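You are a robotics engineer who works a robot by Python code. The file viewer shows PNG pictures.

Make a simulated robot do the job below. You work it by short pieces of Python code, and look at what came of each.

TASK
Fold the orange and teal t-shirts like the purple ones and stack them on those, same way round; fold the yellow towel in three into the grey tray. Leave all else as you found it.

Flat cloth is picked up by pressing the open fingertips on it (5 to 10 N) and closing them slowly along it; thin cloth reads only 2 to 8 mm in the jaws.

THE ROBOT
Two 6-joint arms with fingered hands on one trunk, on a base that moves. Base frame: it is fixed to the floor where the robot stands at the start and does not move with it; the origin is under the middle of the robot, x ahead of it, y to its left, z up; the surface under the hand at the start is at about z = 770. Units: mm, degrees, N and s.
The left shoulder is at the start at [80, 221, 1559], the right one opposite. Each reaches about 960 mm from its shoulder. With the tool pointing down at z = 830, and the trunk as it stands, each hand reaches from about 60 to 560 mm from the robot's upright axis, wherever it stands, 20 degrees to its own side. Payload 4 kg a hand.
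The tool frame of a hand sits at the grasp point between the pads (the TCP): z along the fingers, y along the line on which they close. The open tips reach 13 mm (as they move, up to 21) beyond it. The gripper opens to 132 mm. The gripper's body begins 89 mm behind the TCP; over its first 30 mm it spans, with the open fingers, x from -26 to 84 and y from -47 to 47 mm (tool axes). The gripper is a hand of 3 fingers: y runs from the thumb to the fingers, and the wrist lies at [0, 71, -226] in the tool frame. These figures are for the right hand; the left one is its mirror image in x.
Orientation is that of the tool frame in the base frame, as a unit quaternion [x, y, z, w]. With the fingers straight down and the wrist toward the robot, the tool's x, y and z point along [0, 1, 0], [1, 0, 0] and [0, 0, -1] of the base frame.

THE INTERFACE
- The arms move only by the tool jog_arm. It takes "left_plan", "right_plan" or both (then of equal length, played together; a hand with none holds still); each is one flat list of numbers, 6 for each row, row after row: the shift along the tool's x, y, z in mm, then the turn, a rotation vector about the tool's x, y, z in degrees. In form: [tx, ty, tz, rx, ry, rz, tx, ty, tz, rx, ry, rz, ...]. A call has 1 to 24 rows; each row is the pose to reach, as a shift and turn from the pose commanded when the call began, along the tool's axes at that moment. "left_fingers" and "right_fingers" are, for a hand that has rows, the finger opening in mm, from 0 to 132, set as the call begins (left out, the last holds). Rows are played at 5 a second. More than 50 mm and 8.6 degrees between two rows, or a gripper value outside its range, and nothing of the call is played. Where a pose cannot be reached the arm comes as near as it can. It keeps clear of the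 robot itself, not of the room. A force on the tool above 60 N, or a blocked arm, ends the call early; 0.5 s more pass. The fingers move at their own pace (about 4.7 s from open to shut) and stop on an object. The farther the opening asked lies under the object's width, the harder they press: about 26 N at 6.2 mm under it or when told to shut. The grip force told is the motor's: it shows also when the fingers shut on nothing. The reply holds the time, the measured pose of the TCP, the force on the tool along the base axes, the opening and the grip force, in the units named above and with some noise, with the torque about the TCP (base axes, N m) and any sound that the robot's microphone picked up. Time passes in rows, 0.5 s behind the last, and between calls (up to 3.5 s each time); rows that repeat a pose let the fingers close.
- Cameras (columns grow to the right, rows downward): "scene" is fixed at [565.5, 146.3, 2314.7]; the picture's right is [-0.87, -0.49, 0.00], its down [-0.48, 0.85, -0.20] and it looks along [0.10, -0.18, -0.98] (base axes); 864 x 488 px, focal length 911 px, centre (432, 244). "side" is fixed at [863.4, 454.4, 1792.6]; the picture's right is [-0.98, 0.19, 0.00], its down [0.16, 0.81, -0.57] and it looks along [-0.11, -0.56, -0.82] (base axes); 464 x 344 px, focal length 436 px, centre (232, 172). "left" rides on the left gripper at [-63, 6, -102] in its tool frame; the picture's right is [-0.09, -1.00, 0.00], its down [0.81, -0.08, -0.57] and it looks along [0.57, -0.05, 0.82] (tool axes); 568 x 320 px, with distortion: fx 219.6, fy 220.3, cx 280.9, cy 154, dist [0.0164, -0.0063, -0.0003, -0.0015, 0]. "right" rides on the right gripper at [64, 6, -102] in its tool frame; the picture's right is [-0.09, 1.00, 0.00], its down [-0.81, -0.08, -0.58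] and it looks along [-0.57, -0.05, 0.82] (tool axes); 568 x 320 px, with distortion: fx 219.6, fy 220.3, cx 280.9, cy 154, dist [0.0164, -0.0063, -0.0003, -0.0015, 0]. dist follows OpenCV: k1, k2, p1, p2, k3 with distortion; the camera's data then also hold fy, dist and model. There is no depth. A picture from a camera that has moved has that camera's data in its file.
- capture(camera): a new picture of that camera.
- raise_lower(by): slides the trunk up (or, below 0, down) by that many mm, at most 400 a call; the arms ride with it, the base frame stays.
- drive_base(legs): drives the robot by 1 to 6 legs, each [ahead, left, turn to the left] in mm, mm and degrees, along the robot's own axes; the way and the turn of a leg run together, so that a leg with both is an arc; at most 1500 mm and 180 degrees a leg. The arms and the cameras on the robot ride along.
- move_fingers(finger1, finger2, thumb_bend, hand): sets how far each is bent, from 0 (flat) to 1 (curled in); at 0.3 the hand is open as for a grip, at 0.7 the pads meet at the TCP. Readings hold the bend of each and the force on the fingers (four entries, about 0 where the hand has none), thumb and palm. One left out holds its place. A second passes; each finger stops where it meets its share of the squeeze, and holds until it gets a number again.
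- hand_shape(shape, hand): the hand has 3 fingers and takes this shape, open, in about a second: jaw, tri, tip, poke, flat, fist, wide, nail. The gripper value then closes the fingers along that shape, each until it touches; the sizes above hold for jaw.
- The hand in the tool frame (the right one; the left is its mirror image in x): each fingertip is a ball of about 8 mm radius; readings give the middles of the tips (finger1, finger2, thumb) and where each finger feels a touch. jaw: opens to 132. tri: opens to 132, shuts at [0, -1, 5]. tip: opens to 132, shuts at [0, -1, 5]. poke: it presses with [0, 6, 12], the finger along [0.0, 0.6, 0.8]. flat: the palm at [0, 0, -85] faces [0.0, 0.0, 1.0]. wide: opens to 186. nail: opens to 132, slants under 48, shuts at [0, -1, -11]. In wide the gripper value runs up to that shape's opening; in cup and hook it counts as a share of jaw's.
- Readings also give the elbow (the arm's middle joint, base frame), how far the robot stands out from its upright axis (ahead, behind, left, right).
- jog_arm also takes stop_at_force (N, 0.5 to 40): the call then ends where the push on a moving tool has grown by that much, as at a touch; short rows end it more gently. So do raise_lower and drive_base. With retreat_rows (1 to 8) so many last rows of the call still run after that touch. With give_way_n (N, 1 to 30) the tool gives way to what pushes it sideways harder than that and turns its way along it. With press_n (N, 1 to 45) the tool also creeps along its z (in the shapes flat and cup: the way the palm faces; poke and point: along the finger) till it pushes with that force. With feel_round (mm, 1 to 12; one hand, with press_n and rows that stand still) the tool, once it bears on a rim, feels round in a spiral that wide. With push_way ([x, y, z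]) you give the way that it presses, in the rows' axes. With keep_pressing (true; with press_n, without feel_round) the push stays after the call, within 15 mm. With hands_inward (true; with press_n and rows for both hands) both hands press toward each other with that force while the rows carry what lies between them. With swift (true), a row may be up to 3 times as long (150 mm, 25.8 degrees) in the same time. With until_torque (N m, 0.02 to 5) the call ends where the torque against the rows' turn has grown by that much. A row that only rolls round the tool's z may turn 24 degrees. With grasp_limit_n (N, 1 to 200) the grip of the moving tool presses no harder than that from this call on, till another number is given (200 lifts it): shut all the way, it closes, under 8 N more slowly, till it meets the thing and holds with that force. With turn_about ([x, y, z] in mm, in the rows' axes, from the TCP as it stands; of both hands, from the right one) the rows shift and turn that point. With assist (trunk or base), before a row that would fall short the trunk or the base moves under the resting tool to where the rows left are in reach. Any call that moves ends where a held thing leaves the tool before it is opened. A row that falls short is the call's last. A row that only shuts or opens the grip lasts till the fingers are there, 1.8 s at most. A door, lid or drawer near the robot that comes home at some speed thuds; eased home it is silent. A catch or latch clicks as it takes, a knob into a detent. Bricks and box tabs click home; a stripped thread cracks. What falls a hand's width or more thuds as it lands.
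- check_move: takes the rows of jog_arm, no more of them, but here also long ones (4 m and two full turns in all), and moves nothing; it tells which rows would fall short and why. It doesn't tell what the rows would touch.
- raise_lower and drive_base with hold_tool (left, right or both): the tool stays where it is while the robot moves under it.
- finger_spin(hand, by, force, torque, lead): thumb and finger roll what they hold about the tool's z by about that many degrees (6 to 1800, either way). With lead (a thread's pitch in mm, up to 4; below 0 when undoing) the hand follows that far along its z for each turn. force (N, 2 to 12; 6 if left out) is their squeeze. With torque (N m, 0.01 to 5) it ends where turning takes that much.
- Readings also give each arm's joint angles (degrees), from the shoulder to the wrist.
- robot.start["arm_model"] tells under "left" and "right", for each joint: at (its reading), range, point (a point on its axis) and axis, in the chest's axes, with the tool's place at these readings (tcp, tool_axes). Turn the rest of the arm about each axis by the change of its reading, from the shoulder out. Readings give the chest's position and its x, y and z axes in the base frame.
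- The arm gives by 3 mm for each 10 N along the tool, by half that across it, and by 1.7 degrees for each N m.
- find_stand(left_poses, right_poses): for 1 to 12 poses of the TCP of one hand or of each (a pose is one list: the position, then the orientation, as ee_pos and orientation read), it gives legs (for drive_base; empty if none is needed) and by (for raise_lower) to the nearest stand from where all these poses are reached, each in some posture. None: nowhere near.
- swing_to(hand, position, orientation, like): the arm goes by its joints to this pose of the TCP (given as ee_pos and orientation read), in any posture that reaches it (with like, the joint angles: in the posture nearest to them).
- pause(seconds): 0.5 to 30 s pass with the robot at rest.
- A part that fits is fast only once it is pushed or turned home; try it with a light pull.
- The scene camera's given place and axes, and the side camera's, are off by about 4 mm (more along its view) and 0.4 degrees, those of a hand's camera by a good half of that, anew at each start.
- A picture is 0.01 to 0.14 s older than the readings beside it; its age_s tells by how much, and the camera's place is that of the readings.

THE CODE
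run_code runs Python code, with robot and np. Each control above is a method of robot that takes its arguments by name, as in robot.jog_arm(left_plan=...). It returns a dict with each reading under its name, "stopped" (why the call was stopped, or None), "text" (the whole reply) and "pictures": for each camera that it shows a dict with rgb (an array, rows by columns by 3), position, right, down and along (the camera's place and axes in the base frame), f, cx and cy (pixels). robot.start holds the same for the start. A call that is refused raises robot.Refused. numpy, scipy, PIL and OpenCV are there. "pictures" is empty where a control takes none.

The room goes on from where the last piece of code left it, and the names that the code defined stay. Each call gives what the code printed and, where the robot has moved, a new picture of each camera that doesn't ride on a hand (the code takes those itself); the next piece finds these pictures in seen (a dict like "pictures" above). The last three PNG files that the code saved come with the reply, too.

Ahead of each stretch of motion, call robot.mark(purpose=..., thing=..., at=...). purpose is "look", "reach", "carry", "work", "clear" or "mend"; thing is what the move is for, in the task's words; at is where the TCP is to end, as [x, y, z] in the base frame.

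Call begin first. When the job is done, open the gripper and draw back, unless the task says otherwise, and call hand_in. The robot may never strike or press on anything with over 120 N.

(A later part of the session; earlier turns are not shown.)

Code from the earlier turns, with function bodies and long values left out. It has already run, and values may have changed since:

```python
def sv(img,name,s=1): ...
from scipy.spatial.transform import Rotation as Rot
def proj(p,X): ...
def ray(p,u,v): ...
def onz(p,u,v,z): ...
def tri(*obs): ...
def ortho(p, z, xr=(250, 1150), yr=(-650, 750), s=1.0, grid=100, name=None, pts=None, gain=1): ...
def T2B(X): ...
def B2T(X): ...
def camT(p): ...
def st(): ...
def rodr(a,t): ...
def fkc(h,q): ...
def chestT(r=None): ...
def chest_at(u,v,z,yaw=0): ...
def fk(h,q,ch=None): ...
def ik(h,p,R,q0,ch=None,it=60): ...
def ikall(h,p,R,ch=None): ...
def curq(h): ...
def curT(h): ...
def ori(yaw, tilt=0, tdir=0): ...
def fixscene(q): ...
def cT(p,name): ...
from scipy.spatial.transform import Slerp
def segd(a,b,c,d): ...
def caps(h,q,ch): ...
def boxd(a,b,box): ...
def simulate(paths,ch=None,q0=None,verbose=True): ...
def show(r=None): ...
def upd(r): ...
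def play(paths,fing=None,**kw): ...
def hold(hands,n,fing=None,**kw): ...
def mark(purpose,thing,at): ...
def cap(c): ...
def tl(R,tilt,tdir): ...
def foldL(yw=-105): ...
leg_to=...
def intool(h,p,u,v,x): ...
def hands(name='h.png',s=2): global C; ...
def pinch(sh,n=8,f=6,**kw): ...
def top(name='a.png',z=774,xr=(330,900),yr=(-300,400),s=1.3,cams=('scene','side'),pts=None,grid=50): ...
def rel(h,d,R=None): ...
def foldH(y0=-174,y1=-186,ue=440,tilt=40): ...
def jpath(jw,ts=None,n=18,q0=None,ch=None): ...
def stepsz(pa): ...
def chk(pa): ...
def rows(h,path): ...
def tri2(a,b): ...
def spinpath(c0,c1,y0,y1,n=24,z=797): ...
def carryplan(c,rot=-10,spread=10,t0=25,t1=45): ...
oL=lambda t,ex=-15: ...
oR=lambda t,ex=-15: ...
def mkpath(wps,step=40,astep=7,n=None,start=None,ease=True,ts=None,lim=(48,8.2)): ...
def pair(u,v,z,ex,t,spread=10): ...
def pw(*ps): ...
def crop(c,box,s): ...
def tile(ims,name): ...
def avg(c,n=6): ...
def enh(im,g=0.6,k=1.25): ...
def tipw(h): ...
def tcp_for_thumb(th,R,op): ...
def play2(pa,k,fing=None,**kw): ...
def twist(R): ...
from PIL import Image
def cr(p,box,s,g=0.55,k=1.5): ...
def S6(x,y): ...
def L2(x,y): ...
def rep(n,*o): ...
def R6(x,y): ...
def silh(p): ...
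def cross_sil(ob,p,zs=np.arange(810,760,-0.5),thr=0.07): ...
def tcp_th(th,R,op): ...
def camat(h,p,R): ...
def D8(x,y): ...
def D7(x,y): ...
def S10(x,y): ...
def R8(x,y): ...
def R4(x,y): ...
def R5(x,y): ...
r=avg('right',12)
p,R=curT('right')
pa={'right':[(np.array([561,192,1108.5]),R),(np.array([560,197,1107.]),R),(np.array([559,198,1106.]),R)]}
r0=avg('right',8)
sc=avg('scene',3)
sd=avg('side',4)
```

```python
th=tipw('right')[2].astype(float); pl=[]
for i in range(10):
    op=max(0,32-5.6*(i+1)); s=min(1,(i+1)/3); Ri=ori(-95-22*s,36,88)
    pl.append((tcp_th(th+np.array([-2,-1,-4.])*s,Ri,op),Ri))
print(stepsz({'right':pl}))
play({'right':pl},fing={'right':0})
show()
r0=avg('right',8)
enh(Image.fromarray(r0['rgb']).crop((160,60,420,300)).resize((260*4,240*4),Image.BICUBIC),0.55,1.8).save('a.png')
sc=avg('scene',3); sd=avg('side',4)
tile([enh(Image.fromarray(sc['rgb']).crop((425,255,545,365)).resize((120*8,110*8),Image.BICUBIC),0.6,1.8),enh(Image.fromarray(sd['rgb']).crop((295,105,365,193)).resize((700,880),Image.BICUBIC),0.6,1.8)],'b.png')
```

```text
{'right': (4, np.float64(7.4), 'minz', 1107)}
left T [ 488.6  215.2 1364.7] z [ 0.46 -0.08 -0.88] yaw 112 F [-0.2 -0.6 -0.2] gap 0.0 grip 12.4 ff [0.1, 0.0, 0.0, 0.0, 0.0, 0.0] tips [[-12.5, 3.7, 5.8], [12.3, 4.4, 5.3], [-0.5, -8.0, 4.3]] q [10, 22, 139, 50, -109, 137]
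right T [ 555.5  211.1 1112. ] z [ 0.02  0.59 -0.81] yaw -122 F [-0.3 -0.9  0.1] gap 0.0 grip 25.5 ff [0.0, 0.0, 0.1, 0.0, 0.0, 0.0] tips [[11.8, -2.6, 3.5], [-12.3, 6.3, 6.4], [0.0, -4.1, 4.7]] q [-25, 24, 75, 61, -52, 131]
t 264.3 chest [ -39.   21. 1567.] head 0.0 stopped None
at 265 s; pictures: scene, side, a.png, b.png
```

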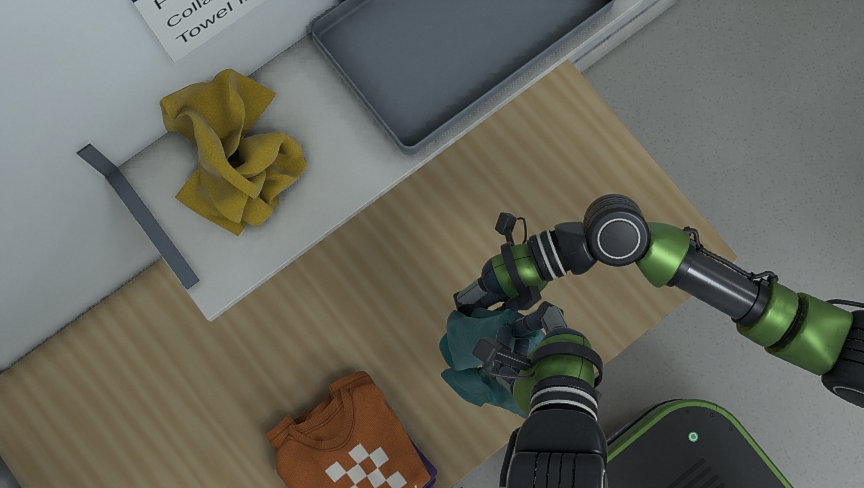

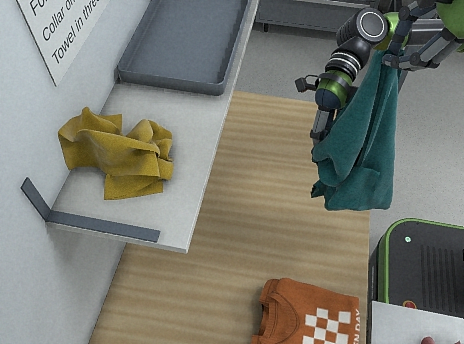

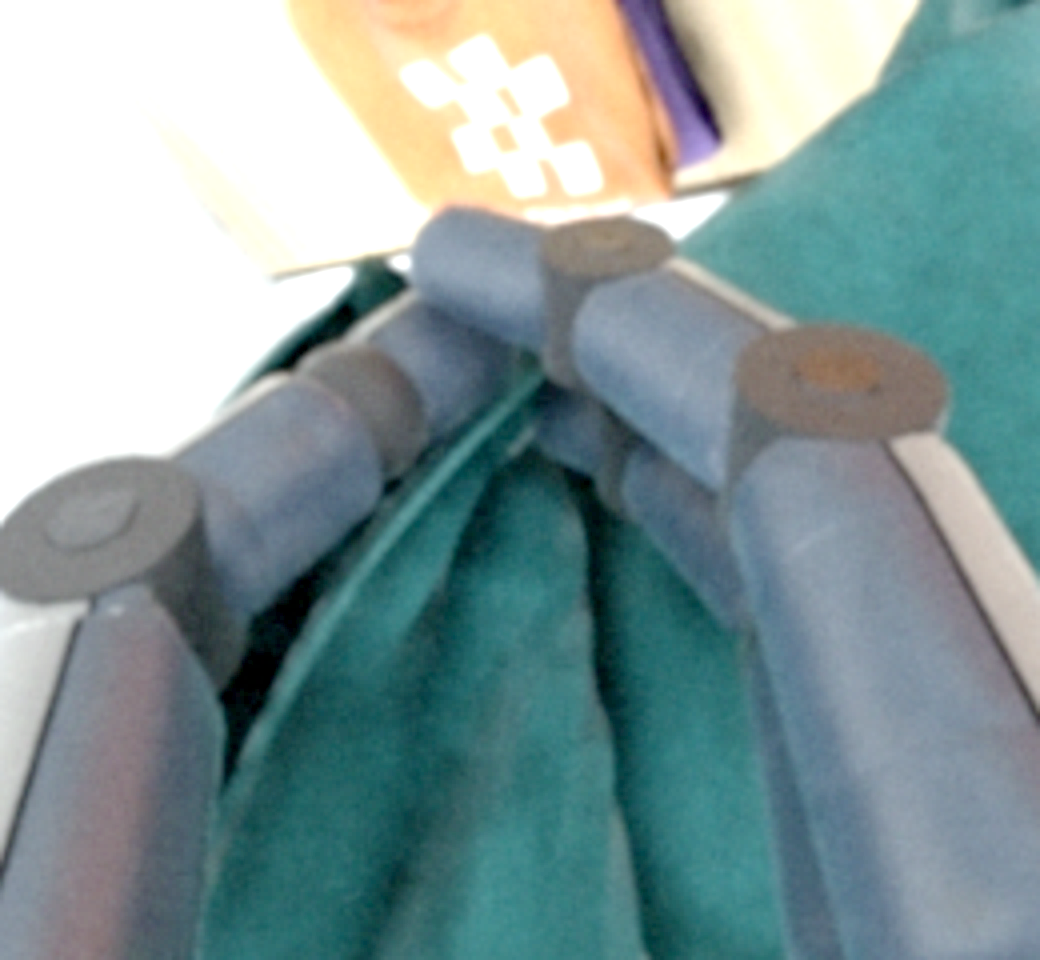

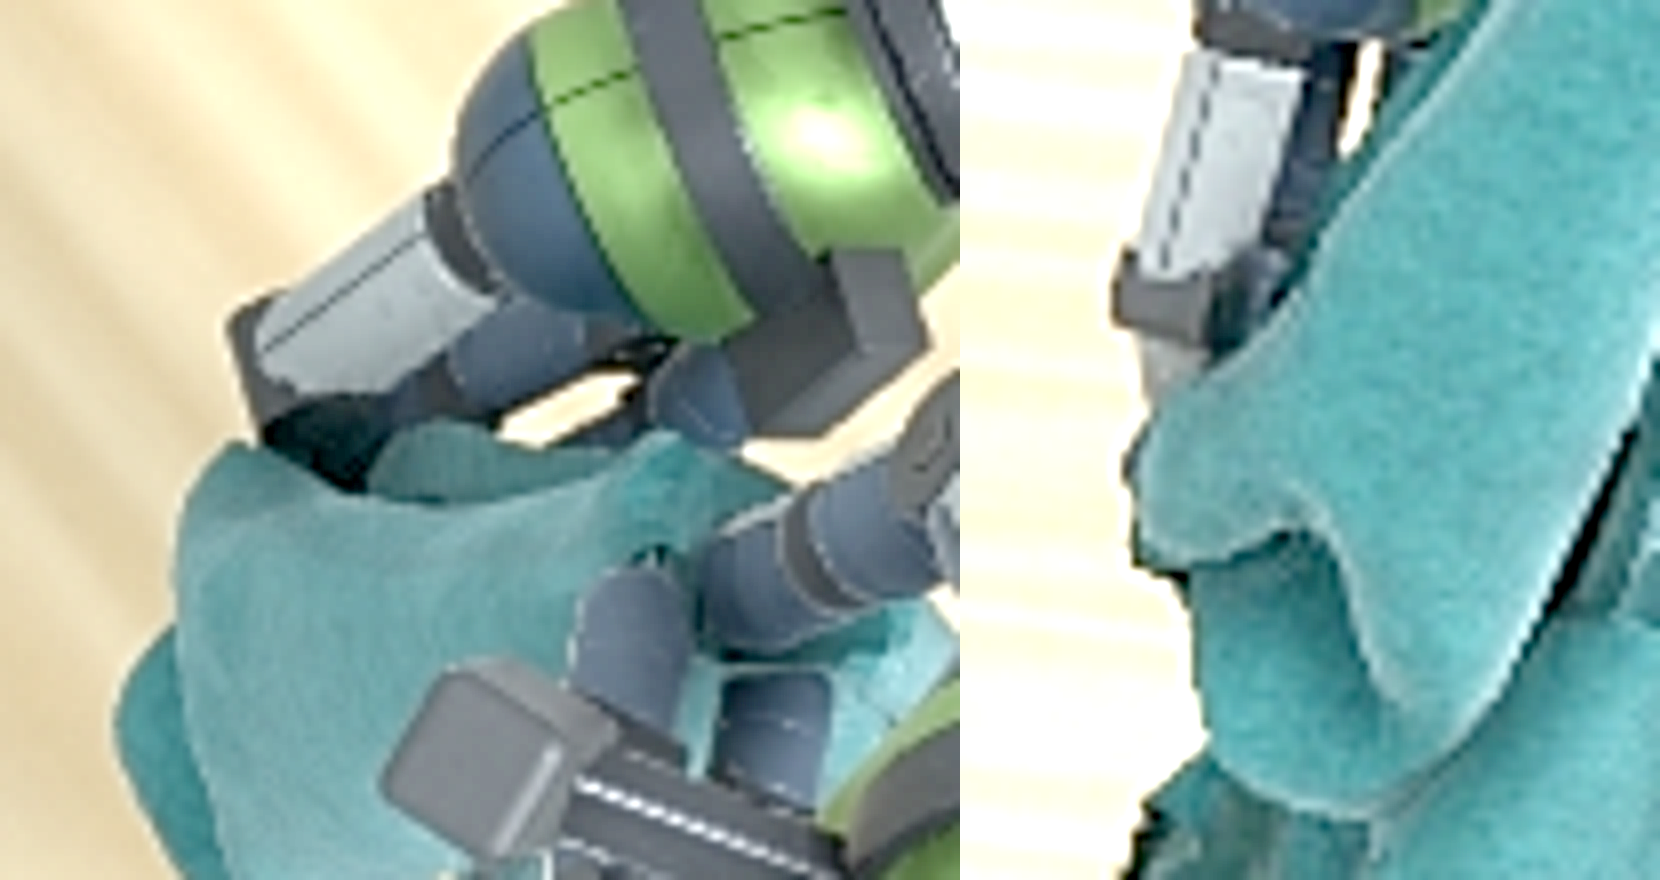

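```python
RLh=curT('left')[1]
pa=mkpath({'right':[((552,135,1125),ori(-118,33,70)),((515,10,1180),ori(-117,28,40)),((475,-78,1250),ori(-118,28,10))],
           'left':[((488,215,1362),RLh),((482,207,1322),ori(116,28,-10)),((475,197,1250),ori(118,28,-10))]},step=28)
_,em,mar,wo=simulate(pa)
mark('work','teal t-shirt',(475,-78,1250))
if max(em.values())<1 and chk(pa):
    play(pa); upd(robot.pause(seconds=0.8))
    show(); hands()
    sc=avg('scene',3); sd=avg('side',4)
    tile([enh(Image.fromarray(sc['rgb']).crop((440,170,800,450)).resize((360*3,280*3),Image.BICUBIC),0.6,1.5),enh(Image.fromarray(sd['rgb']).crop((290,0,464,210)).resize((174*4,840),Image.BICUBIC),0.6,1.5)],'b.png')
```

```text
rows 14 ikerr {'right': 0.2, 'left': 0.2} margin {'right': (11, 2, 13), 'left': (7, 4, 0)} jump {'right': 6, 'left': 3} clear {} qend {'right': [-8, 3, 136, 32, -85, 131], 'left': [6, 3, 136, 43, -91, 124]}
every row is in reach
left T [ 474.6  196.  1250.5] z [ 0.46 -0.08 -0.88] yaw 115 F [-0.1 -0.5 -0.3] gap 0.0 grip 11.2 ff [0.0, 0.0, 0.0, 0.0, 0.1, 0.1] tips [[-12.5, 3.7, 5.8], [12.3, 4.4, 5.3], [-0.5, -8.0, 4.3]] q [6, 2, 137, 43, -91, 124]
right T [ 475.2  -77.7 1250.4] z [ 0.46  0.08 -0.88] yaw -115 F [-0.1  0.4 -2.2] gap 0.0 grip 26.2 ff [0.0, 0.0, 0.0, 0.0, 0.0, 0.0] tips [[11.8, -2.6, 3.5], [-12.3, 6.3, 6.4], [0.0, -4.1, 4.7]] q [-8, 3, 137, 32, -86, 132]
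t 269.4 chest [ -41.   20. 1567.] head 0.0 stopped None
at 271 s; pictures: scene, side, h.png, b.png
```

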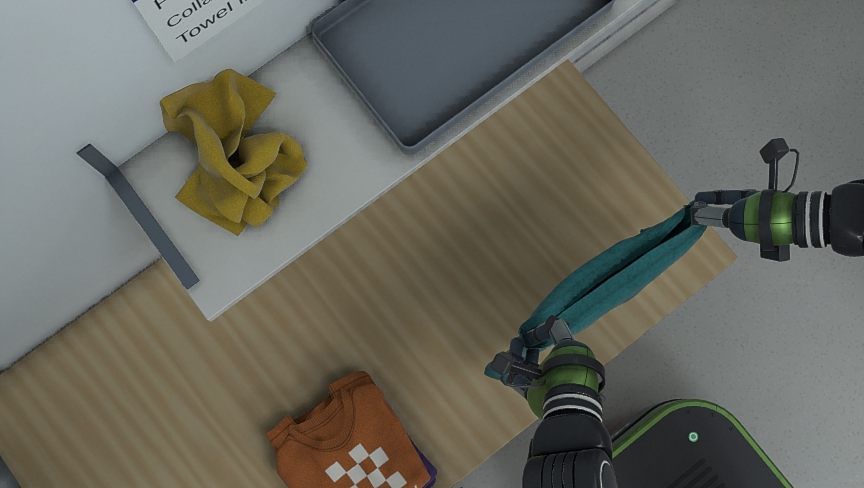

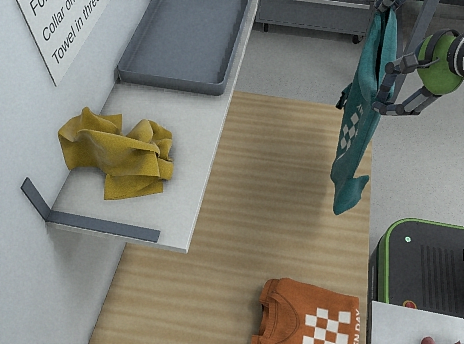

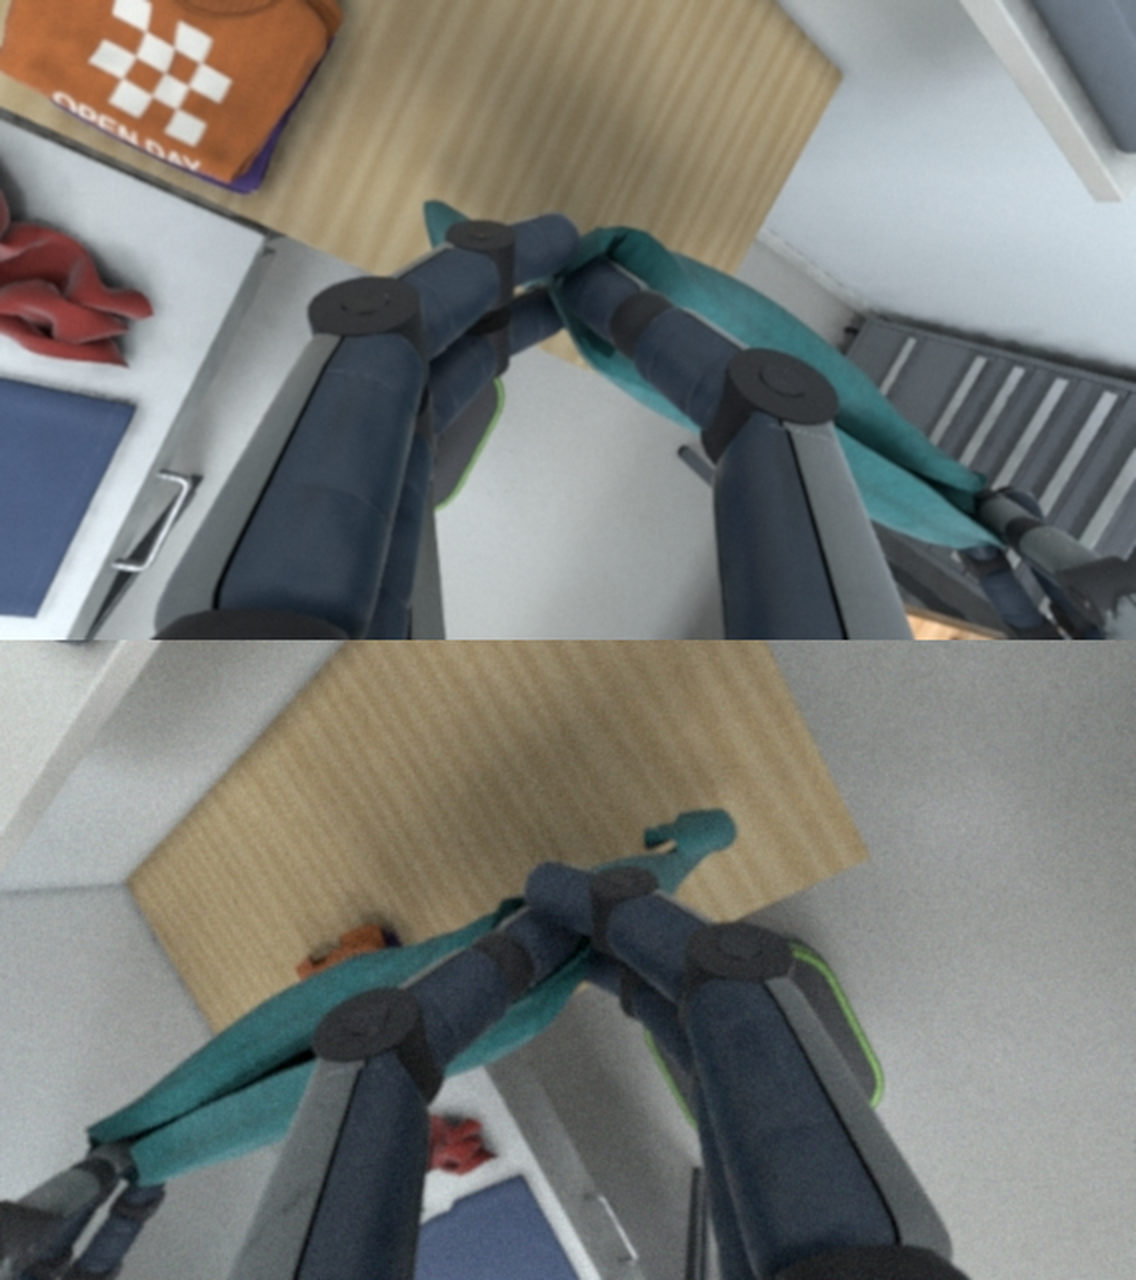

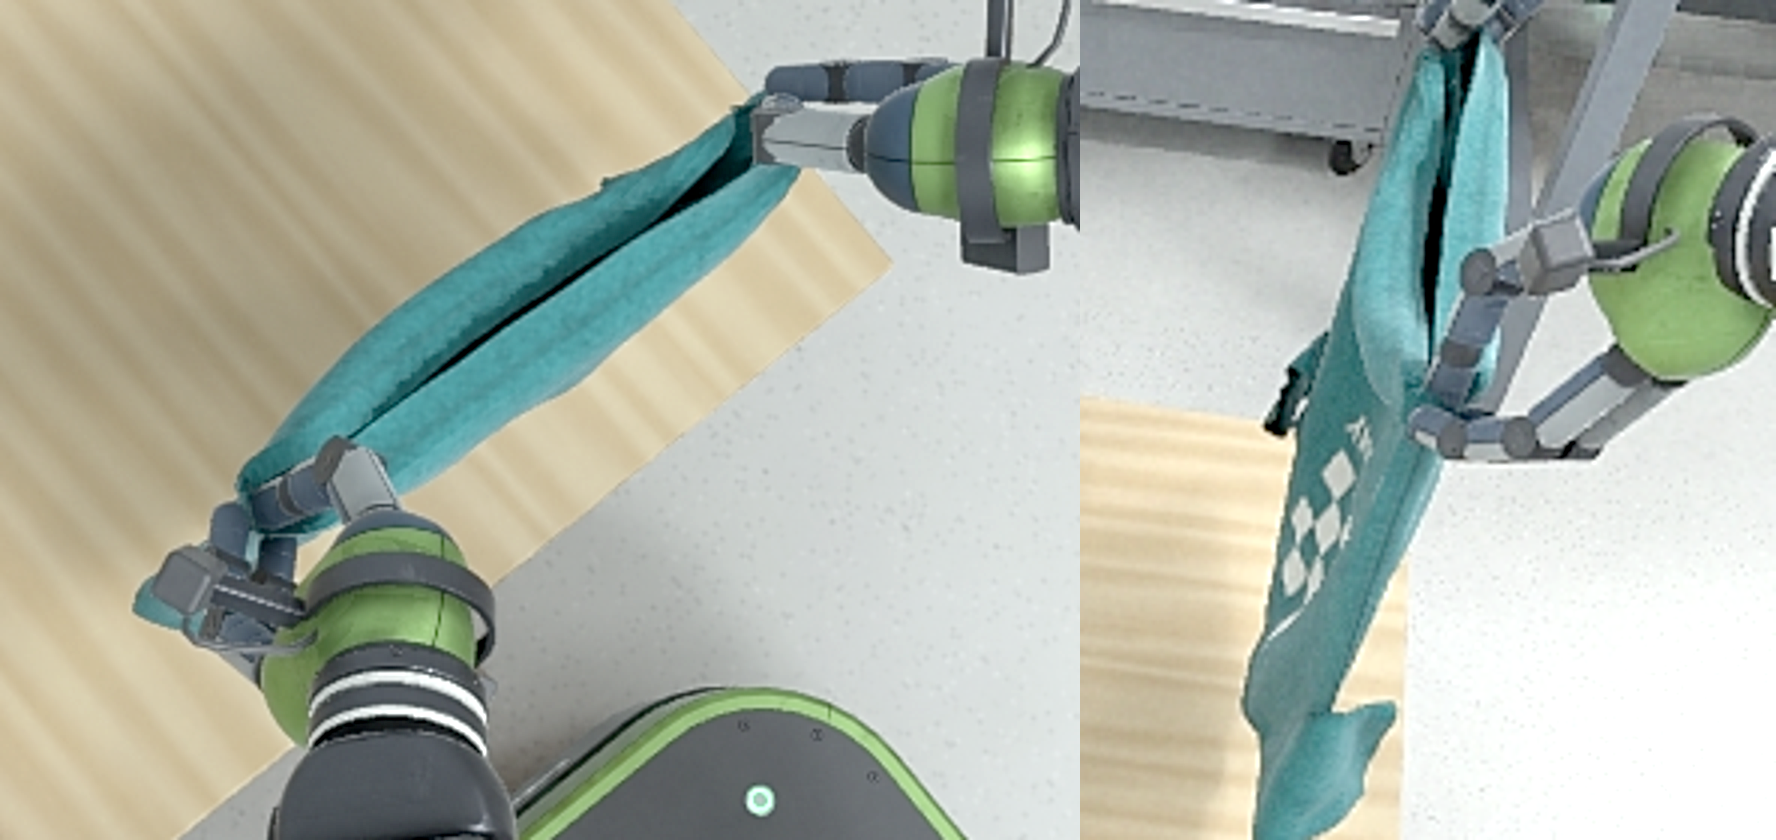

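```python
def two(u,z,t,yaw=118,vc=59,hw=138.5,td=10): return {'left':(np.array([u,vc+hw,z],float),ori(yaw,t,-td)),'right':(np.array([u,vc-hw,z],float),ori(-yaw,t,td))}
pa=mkpath(pw(two(400,1222,22),two(352,1185,15),two(338,1130,15)),step=22)
_,em,mar,wo=simulate(pa)
mark('carry','teal t-shirt',(830,197,795))
if max(em.values())<1 and chk(pa):
    play(pa); upd(robot.raise_lower(by=-250))
    show(); hands()
```

```text
rows 11 ikerr {'left': 0.2, 'right': 0.3} margin {'left': (2, 2, 5), 'right': (2, 2, 5)} jump {'left': 3, 'right': 4} clear {} qend {'left': [7, -21, 140, 41, -88, 116], 'right': [-13, -21, 140, 29, -77, 131]}
every row is in reach
left T [336.1 196.9 881.3] z [ 0.25 -0.05 -0.97] yaw 117 F [-0.3 -0.7 -0.4] gap 0.0 grip 11.8 ff [0.0, 0.0, 0.0, 0.0, 0.0, 0.0] tips [[-12.5, 3.7, 5.8], [12.3, 4.4, 5.3], [-0.5, -8.0, 4.3]] q [8, -22, 141, 41, -88, 116]
right T [337.2 -79.8 881.4] z [ 0.25  0.04 -0.97] yaw -117 F [ 0.1  0.9 -1.4] gap 0.0 grip 25.9 ff [0.1, 0.0, 0.0, 0.1, 0.0, 0.0] tips [[11.8, -2.6, 3.5], [-12.3, 6.3, 6.4], [0.0, -4.1, 4.7]] q [-13, -21, 141, 29, -78, 131]
t 277.0 chest [ -43.   20. 1318.] head 0.0 stopped None
at 277 s; pictures: scene, side, h.png
```

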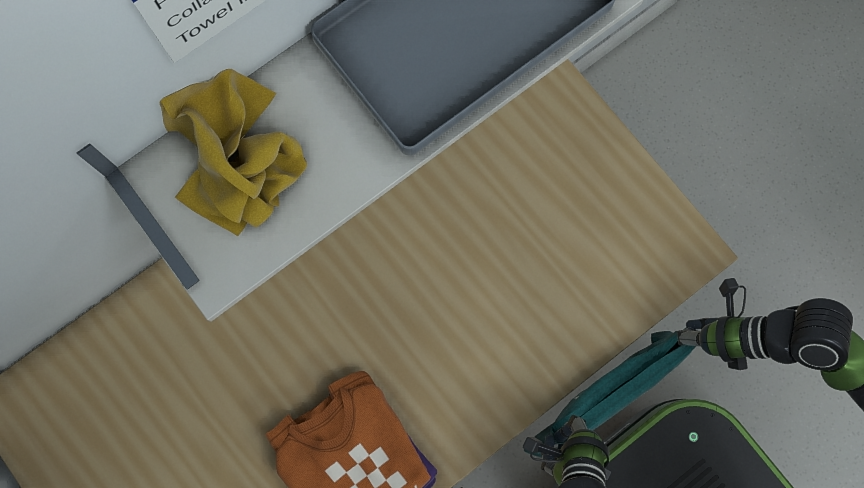

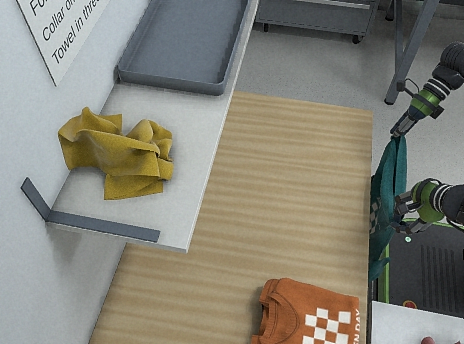

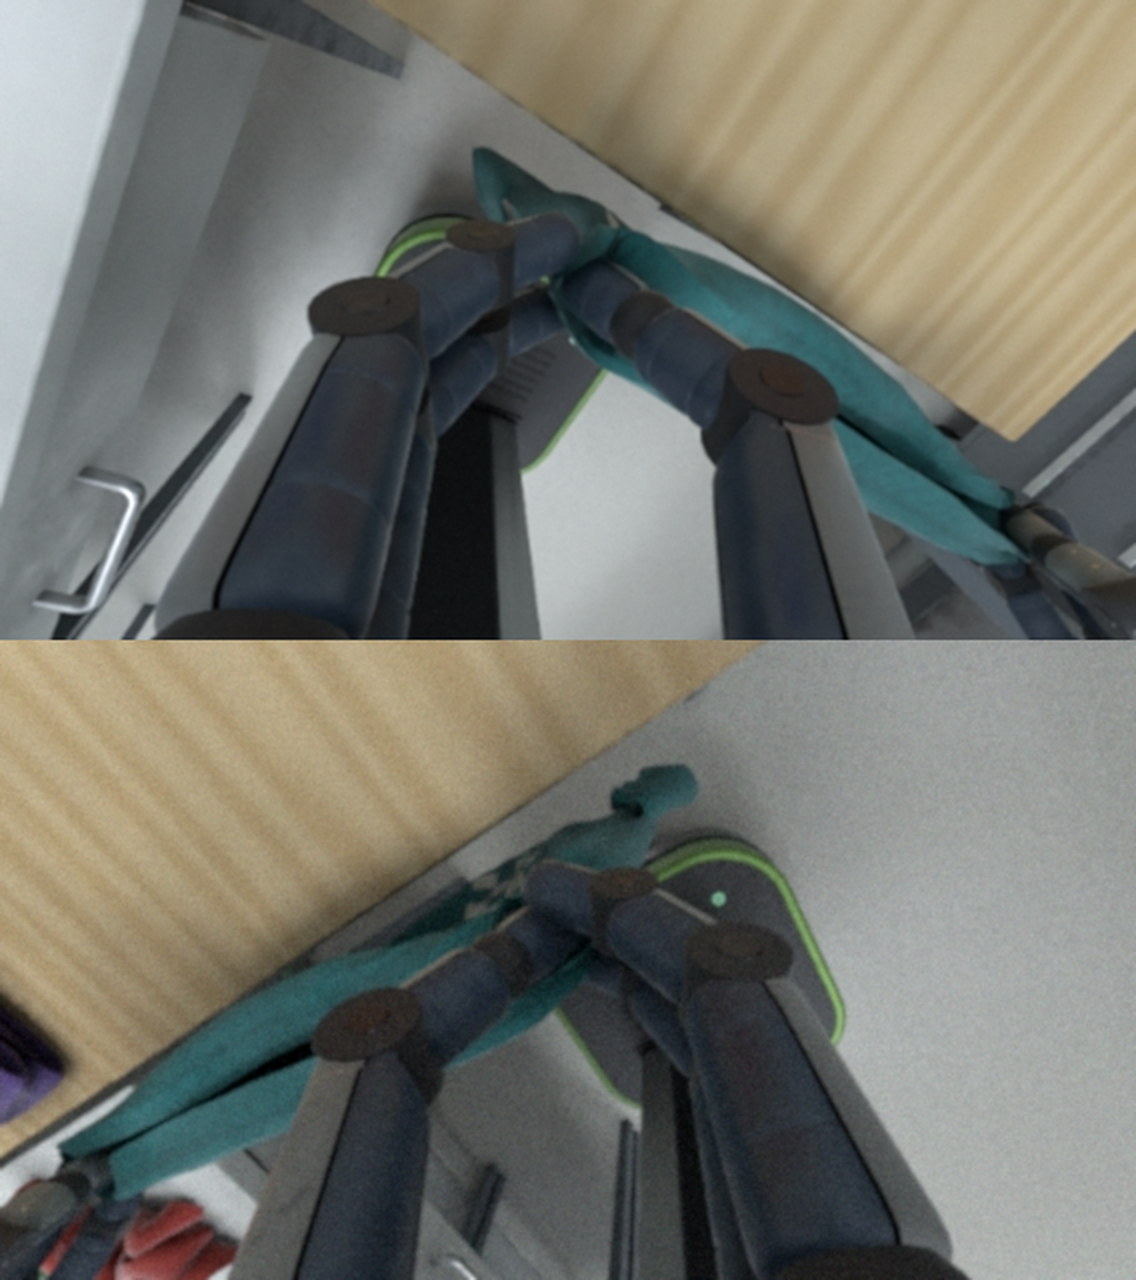

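```python
upd(robot.drive_base(legs=[leg_to(125,22,0)]))
print(chestT()[0],curT('left')[0],curT('right')[0])
pa=mkpath(pw(two(600,835,18),two(720,812,22),two(822,800,26)),step=17)
_,em,mar,wo=simulate(pa)
if max(em.values())<1 and chk(pa):
    play(pa)
    show(); hands(); top('a.png',z=778,xr=(330,900),yr=(-260,380),s=1.4)
```

```text
[ 124.01490105   21.35402346 1317.7       ] [503.52760348 198.09119751 881.        ] [503.79122985 -78.16697975 880.5       ]
 rows 22 ikerr {'left': 0.3, 'right': 0.3} margin {'left': (8, 2, 0), 'right': (8, 2, 0)} jump {'left': 4, 'right': 4} clear {} qend {'left': [4, 18, 79, 48, -62, 97], 'right': [-5, 18, 79, 44, -56, 104]}
every row is in reach
left T [823.6 197.  799.7] z [ 0.43 -0.08 -0.9 ] yaw 115 F [-0.5 -1.   0.5] gap 0.0 grip 12.0 ff [0.0, 0.1, 0.0, 0.0, 0.0, 0.0] tips [[-12.5, 3.7, 5.8], [12.3, 4.4, 5.3], [-0.5, -8.0, 4.3]] q [4, 18, 81, 48, -62, 97]
right T [822.9 -79.  799.2] z [ 0.43  0.08 -0.9 ] yaw -115 F [ 0.4  0.9 -1.6] gap 0.0 grip 26.2 ff [0.1, 0.0, 0.1, 0.0, 0.1, 0.1] tips [[11.8, -2.6, 3.5], [-12.3, 6.3, 6.4], [0.3, -2.7, 4.1]] q [-5, 17, 81, 43, -56, 104]
t 286.0 chest [ 127.   21. 1318.] head 0.10000000000000142 stopped None
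at 286 s; pictures: scene, side, h.png, a.png
```

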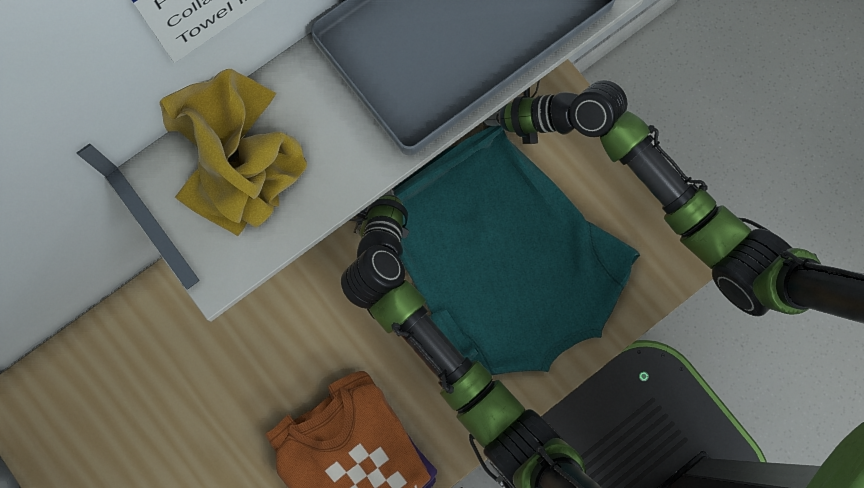

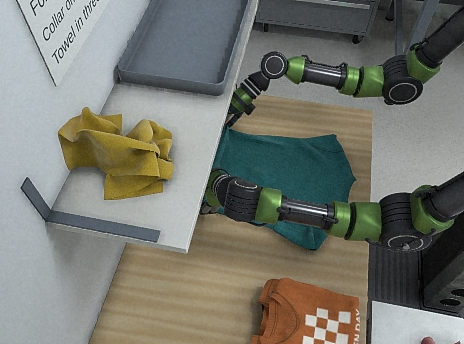

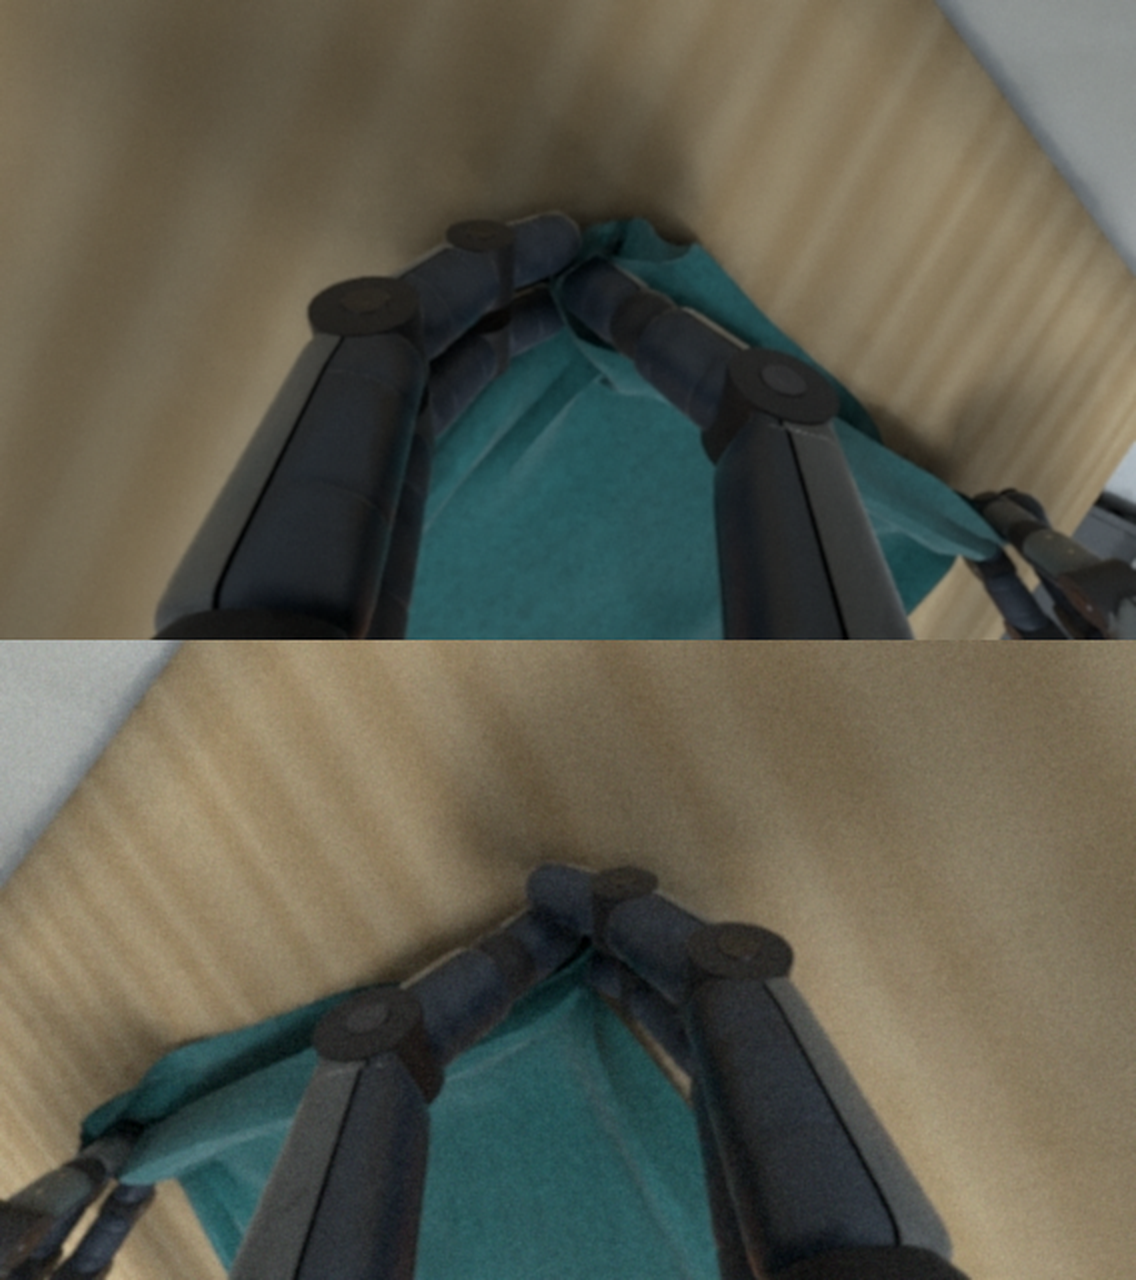

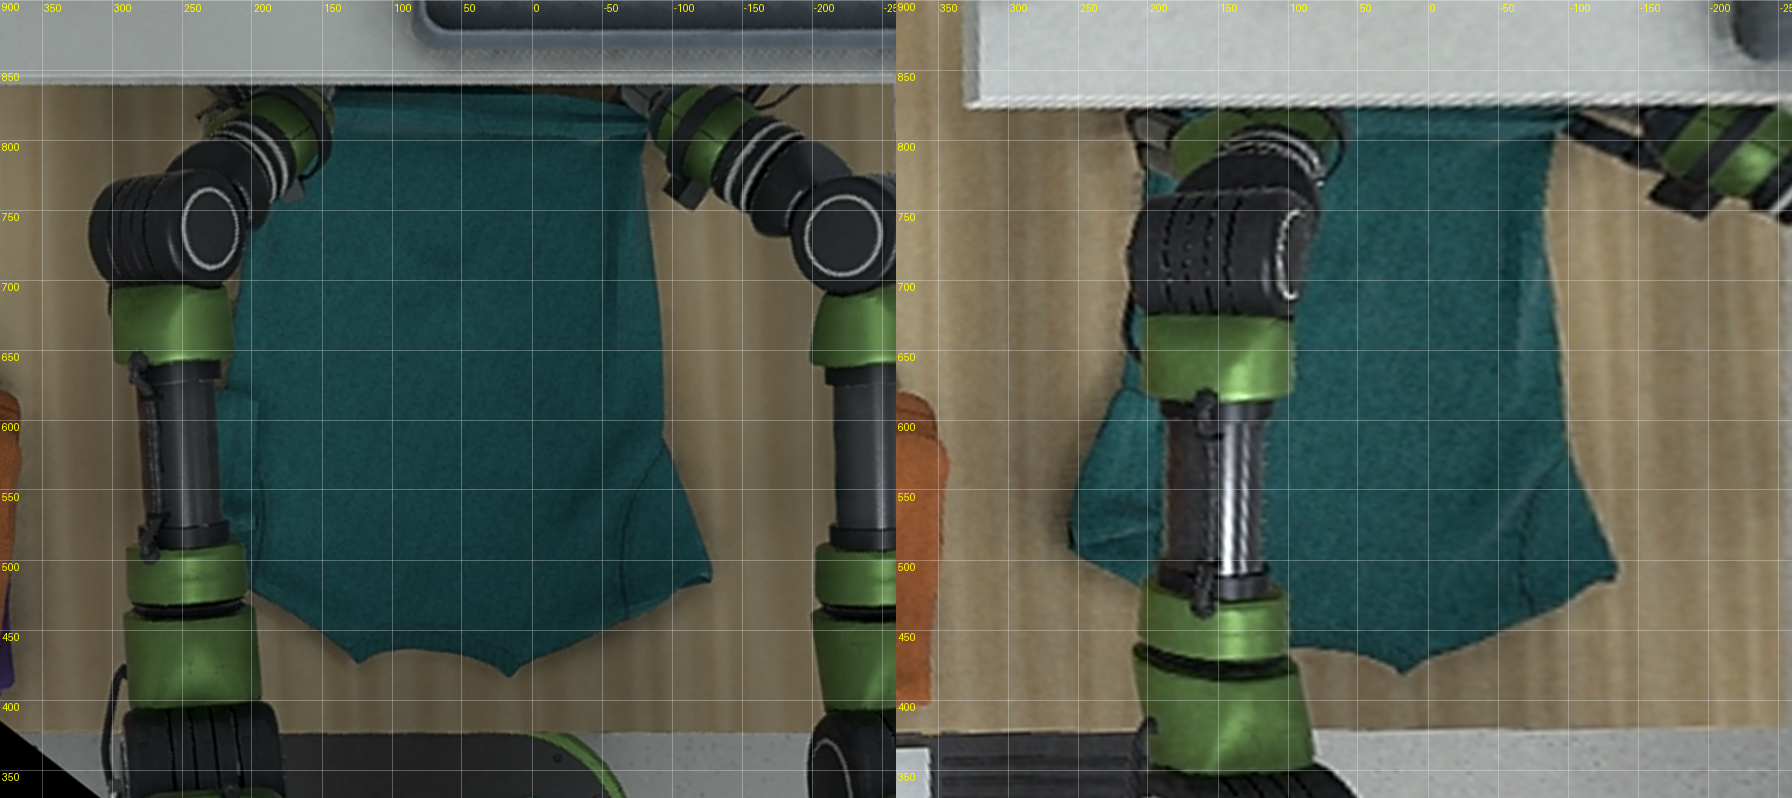

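```python
pR,RR=curT('right'); pL,RL_=curT('left')
RS=tl(ori(-97,10,90),10,0)
pre=np.array([522,235,835.])
paR=mkpath({'right':[(pR+[0,-3,-7],RR),(pR+[8,-8,-7],RR),(pR+[24,-10,8],RR),((790,-50,870),ori(-112,22,20)),((640,110,880),ori(-102,18,50)),(pre,RS)]},ts=[2,2,2.5,3.5,6,6],n=22)
print(stepsz(paR))
q,em,mar,wo=simulate({'right':paR['right']+[(np.array([522,248,790.]),RS)]})
# fold
def sidefold(st,end,Rs,Re,hh,n=16):
    out=[]
    w=np.ones(n);w[0]=w[-1]=.45;w[1]=w[-2]=.8;S=np.cumsum(w)/w.sum()
    sl=Slerp([0,1],Rot.from_matrix([Rs,Re]))
    for s in S:
        a=np.pi*s; f=(1-np.cos(a))/2*0.6+0.4*s
        p=np.array(st,float)+(np.array(end,float)-st)*f; p[2]+=hh*np.sin(a)
        out.append((p,sl(s).as_matrix()))
    return out
REl=tl(ori(108,35,90),16,0); REr=tl(ori(-95,42,90),6,0)
pf={'left':sidefold(pL,(824,104,798),RL_,REl,25),'right':sidefold(np.array([522,240,790.]),(518,92,803),RS,REr,62)}
simulate(pf,q0={'left':curq('left'),'right':q['right']})
```

```text
{'right': (44, np.float64(2.4), 'minz', 792)}
 rows 23 ikerr {'right': 0.2} margin {'right': (30, 5, 21)} jump {'right': 8} clear {('right', 'shelf'): (37, 'wrist', 9), 'arms': (-46, 'fore', 'hand', 21)} qend {'right': [-51, 9, 95, 23, -57, 139]}
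 rows 16 ikerr {'left': 0.2, 'right': 0.2} margin {'left': (45, 5, 15), 'right': (32, 2, 8)} jump {'left': 4, 'right': 5} clear {'arms': (-45, 'fore', 'hand', 2), ('left', 'shelf'): (46, 'wrist', 8)} qend {'left': [-22, 33, 60, -7, -67, 127], 'right': [-16, -11, 104, 81, -70, 93]}
at 286 s; pictures: none, as the robot has not moved
```

```python
def tryfold(far,near,ch=None,q0=None):
    pf={far[0]:sidefold(*far[1:]),near[0]:sidefold(*near[1:])}
    qs={}
    for h in pf:
        sols=ikall(h,*pf[h][0],ch); sols=[s for s in sols if s[4]<0] or sols
        if not sols: print('no ik',h); return
        qs[h]=min(sols,key=lambda s:np.abs(s-curq(h)).sum())
    print({h:qs[h].round().astype(int).tolist() for h in qs})
    return simulate(pf,ch,qs)
for cz in (1318,1360):
  ch=chest_at(127,21,cz,0)
  for ny in (90,110):
    tryfold(('right',np.array([812,196,786.]),(812,104,797),tl(ori(-100,5,90),14,0),tl(ori(-100,42,90),10,0),30),
            ('left',np.array([522,240,790.]),(518,92,803),ori(ny,0,0),ori(ny,42,90),62),ch)
```

```text
{'right': [-29, 44, 38, 41, -49, 105], 'left': [11, -7, 117, 42, -112, 95]}
 rows 16 ikerr {'right': 0.1, 'left': 3.6} margin {'right': (28, 2, 15), 'left': (0, 4, 4)} jump {'right': 5, 'left': 4} clear {'arms': (19, 'wrist', 'fore', 15)} qend {'right': [-10, 41, 30, 89, -71, 69], 'left': [-38, 4, 104, -2, -109, 128]}
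{'right': [-29, 44, 38, 41, -49, 105], 'left': [11, -11, 121, 39, -100, 109]}
 rows 16 ikerr {'right': 0.1, 'left': 0.1} margin {'right': (28, 2, 15), 'left': (10, 4, 8)} jump {'right': 5, 'left': 5} clear {'arms': (21, 'wrist', 'fore', 15)} qend {'right': [-10, 41, 30, 89, -71, 69], 'left': [-41, 1, 107, -11, -101, 143]}
no ik right
no ik right
at 286 s; pictures: none, as the robot has not moved
```

```python
RH=tl(ori(-100,5,90),14,0); LS=ori(105,0,0)
pa=mkpath({'right':[(pR+[0,-3,-8],RR),(pR+[6,-10,-8],RR),(pR+[24,-12,6],RR),((838,-70,845),ori(-112,24,15)),((825,40,850),ori(-106,20,20)),((812,160,835),RH)],
           'left':[(pL+[0,3,-8],RL_),(pL+[6,10,-8],RL_),(pL+[24,12,6],RL_),((815,215,850),ori(115,22,-10)),((660,232,868),ori(110,10,-10)),((535,240,850),LS)]},ts=[2,2.5,2.5,3,5,6],n=23)
print(stepsz(pa)); _,em,mar,wo=simulate(pa)
mark('reach','teal t-shirt',(522,240,790))
if max(em.values())<1 and chk(pa):
    play(pa,fing={'left':36,'right':30})
    show(); hands(); top('a.png',z=778,xr=(330,900),yr=(-260,380),s=1.4)
```

```text
{'right': (25, np.float64(2.0), 'minz', 791), 'left': (36, np.float64(2.5), 'minz', 792)}
 rows 23 ikerr {'right': 0.2, 'left': 0.2} margin {'right': (49, 4, 10), 'left': (5, 4, 21)} jump {'right': 4, 'left': 6} clear {('left', 'shelf'): (37, 'wrist', 11), ('right', 'shelf'): (23, 'wrist', 17), ('right', 'tray'): (52, 'wrist', 17)} qend {'right': [-26, 39, 57, 35, -60, 113], 'left': [12, -5, 124, 43, -110, 112]}
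every row is in reach
left T [535.2 240.9 850.2] z [ 0.  0. -1.] yaw 105 F [ 0.1 -0.6  0.9] gap 37.1 grip 0.0 ff [0.0, 0.0, 0.0, 0.1, 0.0, 0.0] tips [[-11.6, 26.0, 5.0], [11.8, 27.3, 5.7], [-0.6, -27.2, 3.9]] q [12, -6, 125, 43, -110, 112]
right T [812.5 160.4 835.2] z [ 0.25  0.08 -0.97] yaw -99 F [ 0.2  0.2 -0.8] gap 29.9 grip 0.1 ff [0.0, 0.0, 0.0, 0.1, 0.0, 0.0] tips [[12.2, 23.6, 4.8], [-11.8, 23.4, 4.4], [0.8, -24.2, 3.9]] q [-26, 38, 59, 34, -61, 114]
t 291.0 chest [ 127.   22. 1318.] head 0.10000000000000142 stopped None
at 291 s; pictures: scene, side, h.png, a.png
```

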